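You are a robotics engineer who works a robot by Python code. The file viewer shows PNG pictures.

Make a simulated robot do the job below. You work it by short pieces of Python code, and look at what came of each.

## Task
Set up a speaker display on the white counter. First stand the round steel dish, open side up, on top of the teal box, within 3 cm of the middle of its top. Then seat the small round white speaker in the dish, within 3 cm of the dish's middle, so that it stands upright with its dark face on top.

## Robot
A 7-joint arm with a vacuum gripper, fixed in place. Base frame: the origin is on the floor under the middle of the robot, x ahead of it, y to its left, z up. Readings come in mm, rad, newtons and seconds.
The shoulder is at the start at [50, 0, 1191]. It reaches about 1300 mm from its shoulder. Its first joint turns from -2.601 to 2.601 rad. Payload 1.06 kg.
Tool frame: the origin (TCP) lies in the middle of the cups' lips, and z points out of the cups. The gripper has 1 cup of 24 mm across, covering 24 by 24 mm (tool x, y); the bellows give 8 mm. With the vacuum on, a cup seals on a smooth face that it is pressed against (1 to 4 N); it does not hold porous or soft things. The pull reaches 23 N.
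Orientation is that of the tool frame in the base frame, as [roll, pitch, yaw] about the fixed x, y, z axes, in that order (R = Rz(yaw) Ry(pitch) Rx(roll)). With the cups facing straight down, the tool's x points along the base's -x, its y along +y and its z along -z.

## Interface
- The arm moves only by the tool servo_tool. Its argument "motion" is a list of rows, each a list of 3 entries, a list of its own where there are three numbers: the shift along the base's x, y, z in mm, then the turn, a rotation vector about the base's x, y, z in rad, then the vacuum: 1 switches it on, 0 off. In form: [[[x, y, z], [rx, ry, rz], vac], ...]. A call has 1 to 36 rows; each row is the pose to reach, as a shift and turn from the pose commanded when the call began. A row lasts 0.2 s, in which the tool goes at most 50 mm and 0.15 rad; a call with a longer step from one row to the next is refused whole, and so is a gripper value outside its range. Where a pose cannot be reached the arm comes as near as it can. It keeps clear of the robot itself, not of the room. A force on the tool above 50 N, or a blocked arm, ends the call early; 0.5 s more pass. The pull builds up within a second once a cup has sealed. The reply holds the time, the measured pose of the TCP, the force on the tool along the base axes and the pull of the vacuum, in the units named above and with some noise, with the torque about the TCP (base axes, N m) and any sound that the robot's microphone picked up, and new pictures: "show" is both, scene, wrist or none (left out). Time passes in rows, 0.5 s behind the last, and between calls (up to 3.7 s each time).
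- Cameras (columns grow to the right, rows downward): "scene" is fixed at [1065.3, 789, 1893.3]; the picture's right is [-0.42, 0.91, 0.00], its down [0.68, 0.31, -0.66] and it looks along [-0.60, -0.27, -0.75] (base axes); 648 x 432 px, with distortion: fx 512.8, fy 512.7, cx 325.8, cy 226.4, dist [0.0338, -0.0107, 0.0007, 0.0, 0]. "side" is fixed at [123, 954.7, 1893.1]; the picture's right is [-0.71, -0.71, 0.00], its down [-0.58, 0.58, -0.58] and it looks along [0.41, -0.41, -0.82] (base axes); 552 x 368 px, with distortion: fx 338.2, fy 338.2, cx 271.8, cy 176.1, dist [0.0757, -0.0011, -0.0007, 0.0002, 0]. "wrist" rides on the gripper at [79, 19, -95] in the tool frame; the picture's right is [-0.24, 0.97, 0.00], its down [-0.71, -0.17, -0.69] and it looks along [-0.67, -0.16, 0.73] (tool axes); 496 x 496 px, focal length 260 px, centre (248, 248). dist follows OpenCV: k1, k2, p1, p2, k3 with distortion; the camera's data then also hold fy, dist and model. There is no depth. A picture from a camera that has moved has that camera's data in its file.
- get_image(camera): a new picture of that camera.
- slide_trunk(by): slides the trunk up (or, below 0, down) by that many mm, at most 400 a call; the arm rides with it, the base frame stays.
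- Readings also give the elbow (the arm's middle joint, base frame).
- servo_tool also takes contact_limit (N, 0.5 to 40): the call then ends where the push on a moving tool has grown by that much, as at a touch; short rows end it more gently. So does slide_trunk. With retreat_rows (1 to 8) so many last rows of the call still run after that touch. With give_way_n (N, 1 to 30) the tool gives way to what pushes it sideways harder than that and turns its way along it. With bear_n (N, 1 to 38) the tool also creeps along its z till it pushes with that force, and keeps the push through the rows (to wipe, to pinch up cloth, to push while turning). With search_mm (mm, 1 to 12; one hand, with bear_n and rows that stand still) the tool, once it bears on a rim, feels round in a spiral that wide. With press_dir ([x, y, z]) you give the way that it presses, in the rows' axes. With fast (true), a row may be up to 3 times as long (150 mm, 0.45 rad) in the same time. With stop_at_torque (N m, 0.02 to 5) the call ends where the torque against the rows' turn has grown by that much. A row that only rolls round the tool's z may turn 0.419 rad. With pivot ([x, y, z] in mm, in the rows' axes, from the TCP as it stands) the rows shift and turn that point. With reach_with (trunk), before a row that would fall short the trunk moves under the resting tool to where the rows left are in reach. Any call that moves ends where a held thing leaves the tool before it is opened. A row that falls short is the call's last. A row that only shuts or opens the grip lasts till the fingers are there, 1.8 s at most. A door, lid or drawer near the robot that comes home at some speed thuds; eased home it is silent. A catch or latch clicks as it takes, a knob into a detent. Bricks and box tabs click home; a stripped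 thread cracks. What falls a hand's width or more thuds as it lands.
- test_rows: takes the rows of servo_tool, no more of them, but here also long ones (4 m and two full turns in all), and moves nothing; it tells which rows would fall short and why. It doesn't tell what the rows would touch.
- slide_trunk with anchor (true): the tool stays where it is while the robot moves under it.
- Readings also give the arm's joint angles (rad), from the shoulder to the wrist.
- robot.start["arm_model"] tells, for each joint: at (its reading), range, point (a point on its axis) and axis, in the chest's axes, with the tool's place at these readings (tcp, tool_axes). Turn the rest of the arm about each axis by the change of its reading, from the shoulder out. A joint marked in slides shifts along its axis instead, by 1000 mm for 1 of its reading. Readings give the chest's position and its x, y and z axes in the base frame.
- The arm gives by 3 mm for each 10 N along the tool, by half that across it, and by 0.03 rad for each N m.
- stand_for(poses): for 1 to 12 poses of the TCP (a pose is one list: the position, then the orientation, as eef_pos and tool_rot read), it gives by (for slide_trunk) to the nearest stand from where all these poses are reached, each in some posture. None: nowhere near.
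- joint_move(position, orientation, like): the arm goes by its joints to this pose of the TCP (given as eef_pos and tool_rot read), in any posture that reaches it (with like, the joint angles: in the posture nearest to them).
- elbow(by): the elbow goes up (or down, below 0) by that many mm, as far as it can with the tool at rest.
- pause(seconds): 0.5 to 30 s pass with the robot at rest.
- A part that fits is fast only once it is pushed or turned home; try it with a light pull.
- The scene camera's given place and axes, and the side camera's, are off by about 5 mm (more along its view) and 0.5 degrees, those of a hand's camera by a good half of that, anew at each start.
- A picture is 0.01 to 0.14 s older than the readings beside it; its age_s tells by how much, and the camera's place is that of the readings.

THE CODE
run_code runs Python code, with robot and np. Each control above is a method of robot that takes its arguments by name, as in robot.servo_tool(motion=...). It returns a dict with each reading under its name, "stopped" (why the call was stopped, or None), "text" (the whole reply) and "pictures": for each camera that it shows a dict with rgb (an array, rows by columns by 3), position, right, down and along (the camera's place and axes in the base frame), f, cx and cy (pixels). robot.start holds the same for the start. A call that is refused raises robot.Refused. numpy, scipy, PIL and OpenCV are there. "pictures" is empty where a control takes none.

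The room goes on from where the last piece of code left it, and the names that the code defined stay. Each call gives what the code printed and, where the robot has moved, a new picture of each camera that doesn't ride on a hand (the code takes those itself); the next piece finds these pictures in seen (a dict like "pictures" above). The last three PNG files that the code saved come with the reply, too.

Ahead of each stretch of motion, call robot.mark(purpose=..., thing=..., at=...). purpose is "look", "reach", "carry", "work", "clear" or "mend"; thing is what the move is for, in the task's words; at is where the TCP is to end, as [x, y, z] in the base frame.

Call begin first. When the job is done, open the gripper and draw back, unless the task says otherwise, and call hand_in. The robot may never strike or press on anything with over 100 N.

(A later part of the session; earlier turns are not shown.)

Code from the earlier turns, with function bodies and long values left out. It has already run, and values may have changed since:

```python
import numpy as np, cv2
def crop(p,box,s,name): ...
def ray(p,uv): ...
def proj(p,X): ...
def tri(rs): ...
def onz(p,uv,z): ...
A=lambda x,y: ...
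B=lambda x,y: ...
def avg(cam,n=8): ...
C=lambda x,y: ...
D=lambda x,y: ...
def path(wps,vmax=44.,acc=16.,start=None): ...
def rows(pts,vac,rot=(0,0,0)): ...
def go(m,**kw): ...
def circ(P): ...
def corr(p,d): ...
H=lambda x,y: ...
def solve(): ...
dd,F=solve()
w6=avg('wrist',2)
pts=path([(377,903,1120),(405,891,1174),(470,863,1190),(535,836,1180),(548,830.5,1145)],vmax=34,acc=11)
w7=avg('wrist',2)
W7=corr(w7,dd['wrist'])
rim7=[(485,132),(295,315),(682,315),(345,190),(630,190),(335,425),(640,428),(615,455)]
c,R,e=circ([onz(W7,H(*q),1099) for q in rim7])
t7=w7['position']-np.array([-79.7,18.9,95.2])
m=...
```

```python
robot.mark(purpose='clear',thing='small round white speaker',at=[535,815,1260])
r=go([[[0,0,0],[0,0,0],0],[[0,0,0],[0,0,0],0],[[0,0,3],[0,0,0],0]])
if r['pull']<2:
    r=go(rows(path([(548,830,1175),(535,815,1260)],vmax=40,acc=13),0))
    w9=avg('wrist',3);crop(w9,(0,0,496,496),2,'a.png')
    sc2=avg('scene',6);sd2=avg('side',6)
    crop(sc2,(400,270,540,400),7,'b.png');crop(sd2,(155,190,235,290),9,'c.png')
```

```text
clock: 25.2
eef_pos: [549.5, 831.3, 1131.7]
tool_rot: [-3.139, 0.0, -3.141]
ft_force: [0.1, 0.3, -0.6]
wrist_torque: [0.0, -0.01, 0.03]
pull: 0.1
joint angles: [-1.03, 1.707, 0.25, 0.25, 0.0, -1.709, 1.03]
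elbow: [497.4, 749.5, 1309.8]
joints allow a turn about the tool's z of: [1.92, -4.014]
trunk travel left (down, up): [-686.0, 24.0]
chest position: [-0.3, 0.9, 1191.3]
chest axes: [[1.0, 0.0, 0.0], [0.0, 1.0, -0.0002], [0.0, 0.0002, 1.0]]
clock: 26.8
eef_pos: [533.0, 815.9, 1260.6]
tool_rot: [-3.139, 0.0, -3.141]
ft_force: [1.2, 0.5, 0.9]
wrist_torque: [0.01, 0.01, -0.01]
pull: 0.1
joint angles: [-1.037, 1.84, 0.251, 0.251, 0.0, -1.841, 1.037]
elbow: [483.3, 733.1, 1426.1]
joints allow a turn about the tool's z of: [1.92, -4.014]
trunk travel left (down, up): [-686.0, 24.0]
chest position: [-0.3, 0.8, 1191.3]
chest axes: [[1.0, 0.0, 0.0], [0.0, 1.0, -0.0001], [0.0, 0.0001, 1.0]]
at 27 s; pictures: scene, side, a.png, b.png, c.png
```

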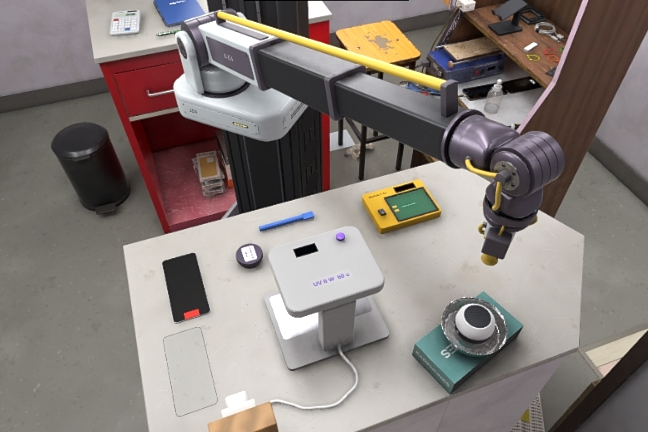

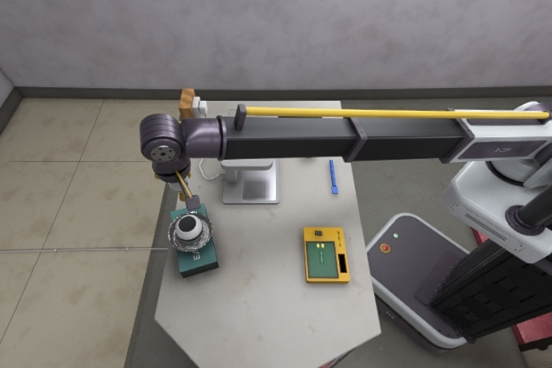

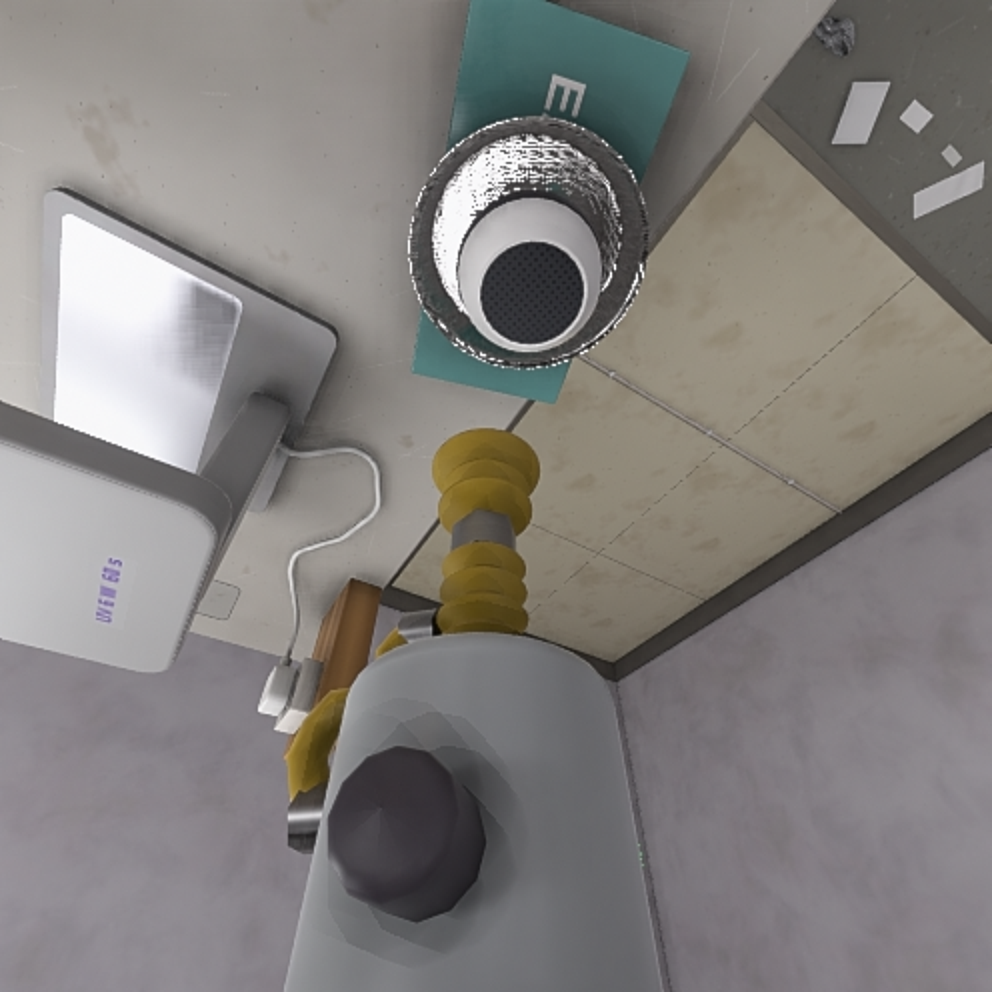

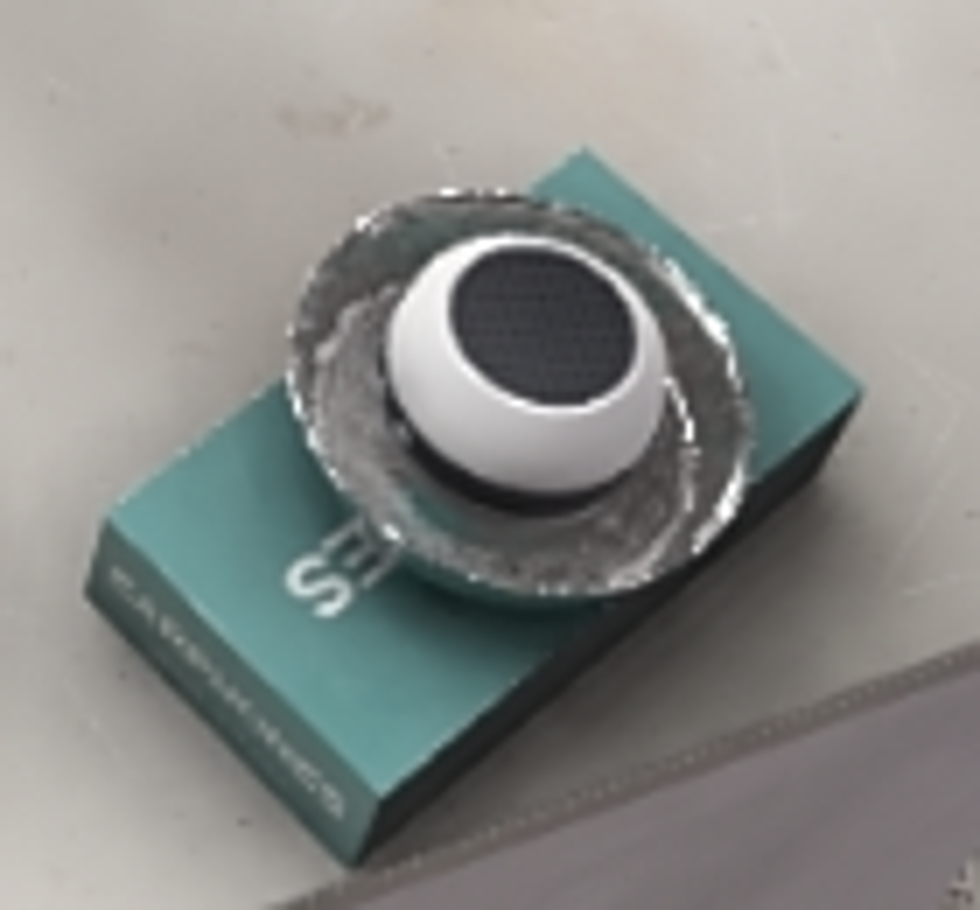

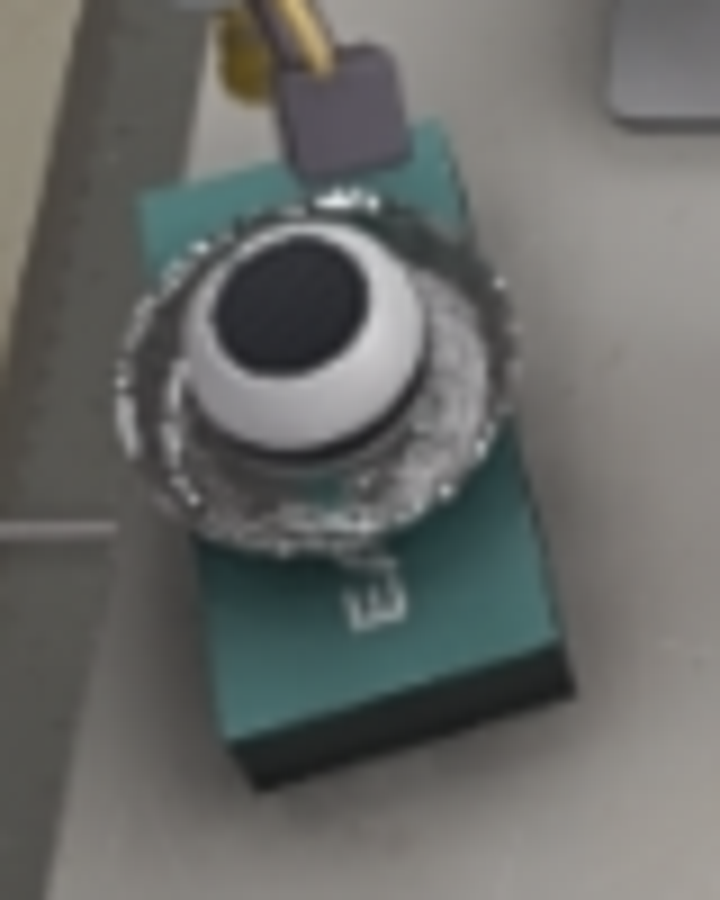

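```python
W9=corr(w9,dd['wrist']);SC=corr(sc2,dd['scene']);SD=corr(sd2,dd['side'])
E=lambda x,y:(400+x/7,270+y/7);G=lambda x,y:(155+x/9,190+y/9)
sp=tri([ray(W9,H(532,293)),ray(SC,E(543,324)),ray(SD,G(292,304))]);print('speaker top',sp)
print('dish',circ([onz(W9,H(*q),1099) for q in [(535,116),(409,245),(649,245),(525,368),(445,155),(615,155),(440,330),(610,335)]]))
bx=[tri([ray(SC,E(*a)),ray(SD,G(*b))])[0] for a,b in [((586,148),(560,638)),((864,392),(226,741)),((381,798),(137,199)),((106,518),(442,117))]]
print(np.round(bx,1),np.mean(bx,0))
```

```text
speaker top (array([ 548.84576756,  830.33816984, 1129.03334276]), [np.float64(0.5080570386356433), np.float64(0.1294269270474921), np.float64(0.4620182551690393)])
dish (array([546. , 830.6]), np.float64(55.6), np.float64(0.61))
[[ 446.3  830.8 1065. ]
 [ 490.   913.3 1063.6]
 [ 648.6  830.4 1064.3]
 [ 605.3  747.2 1063.8]] [ 547.52870075  830.44462017 1064.18642199]
at 27 s; pictures: none, as the robot has not moved
```

Request:
hand_in()

```text
Handed in.
```

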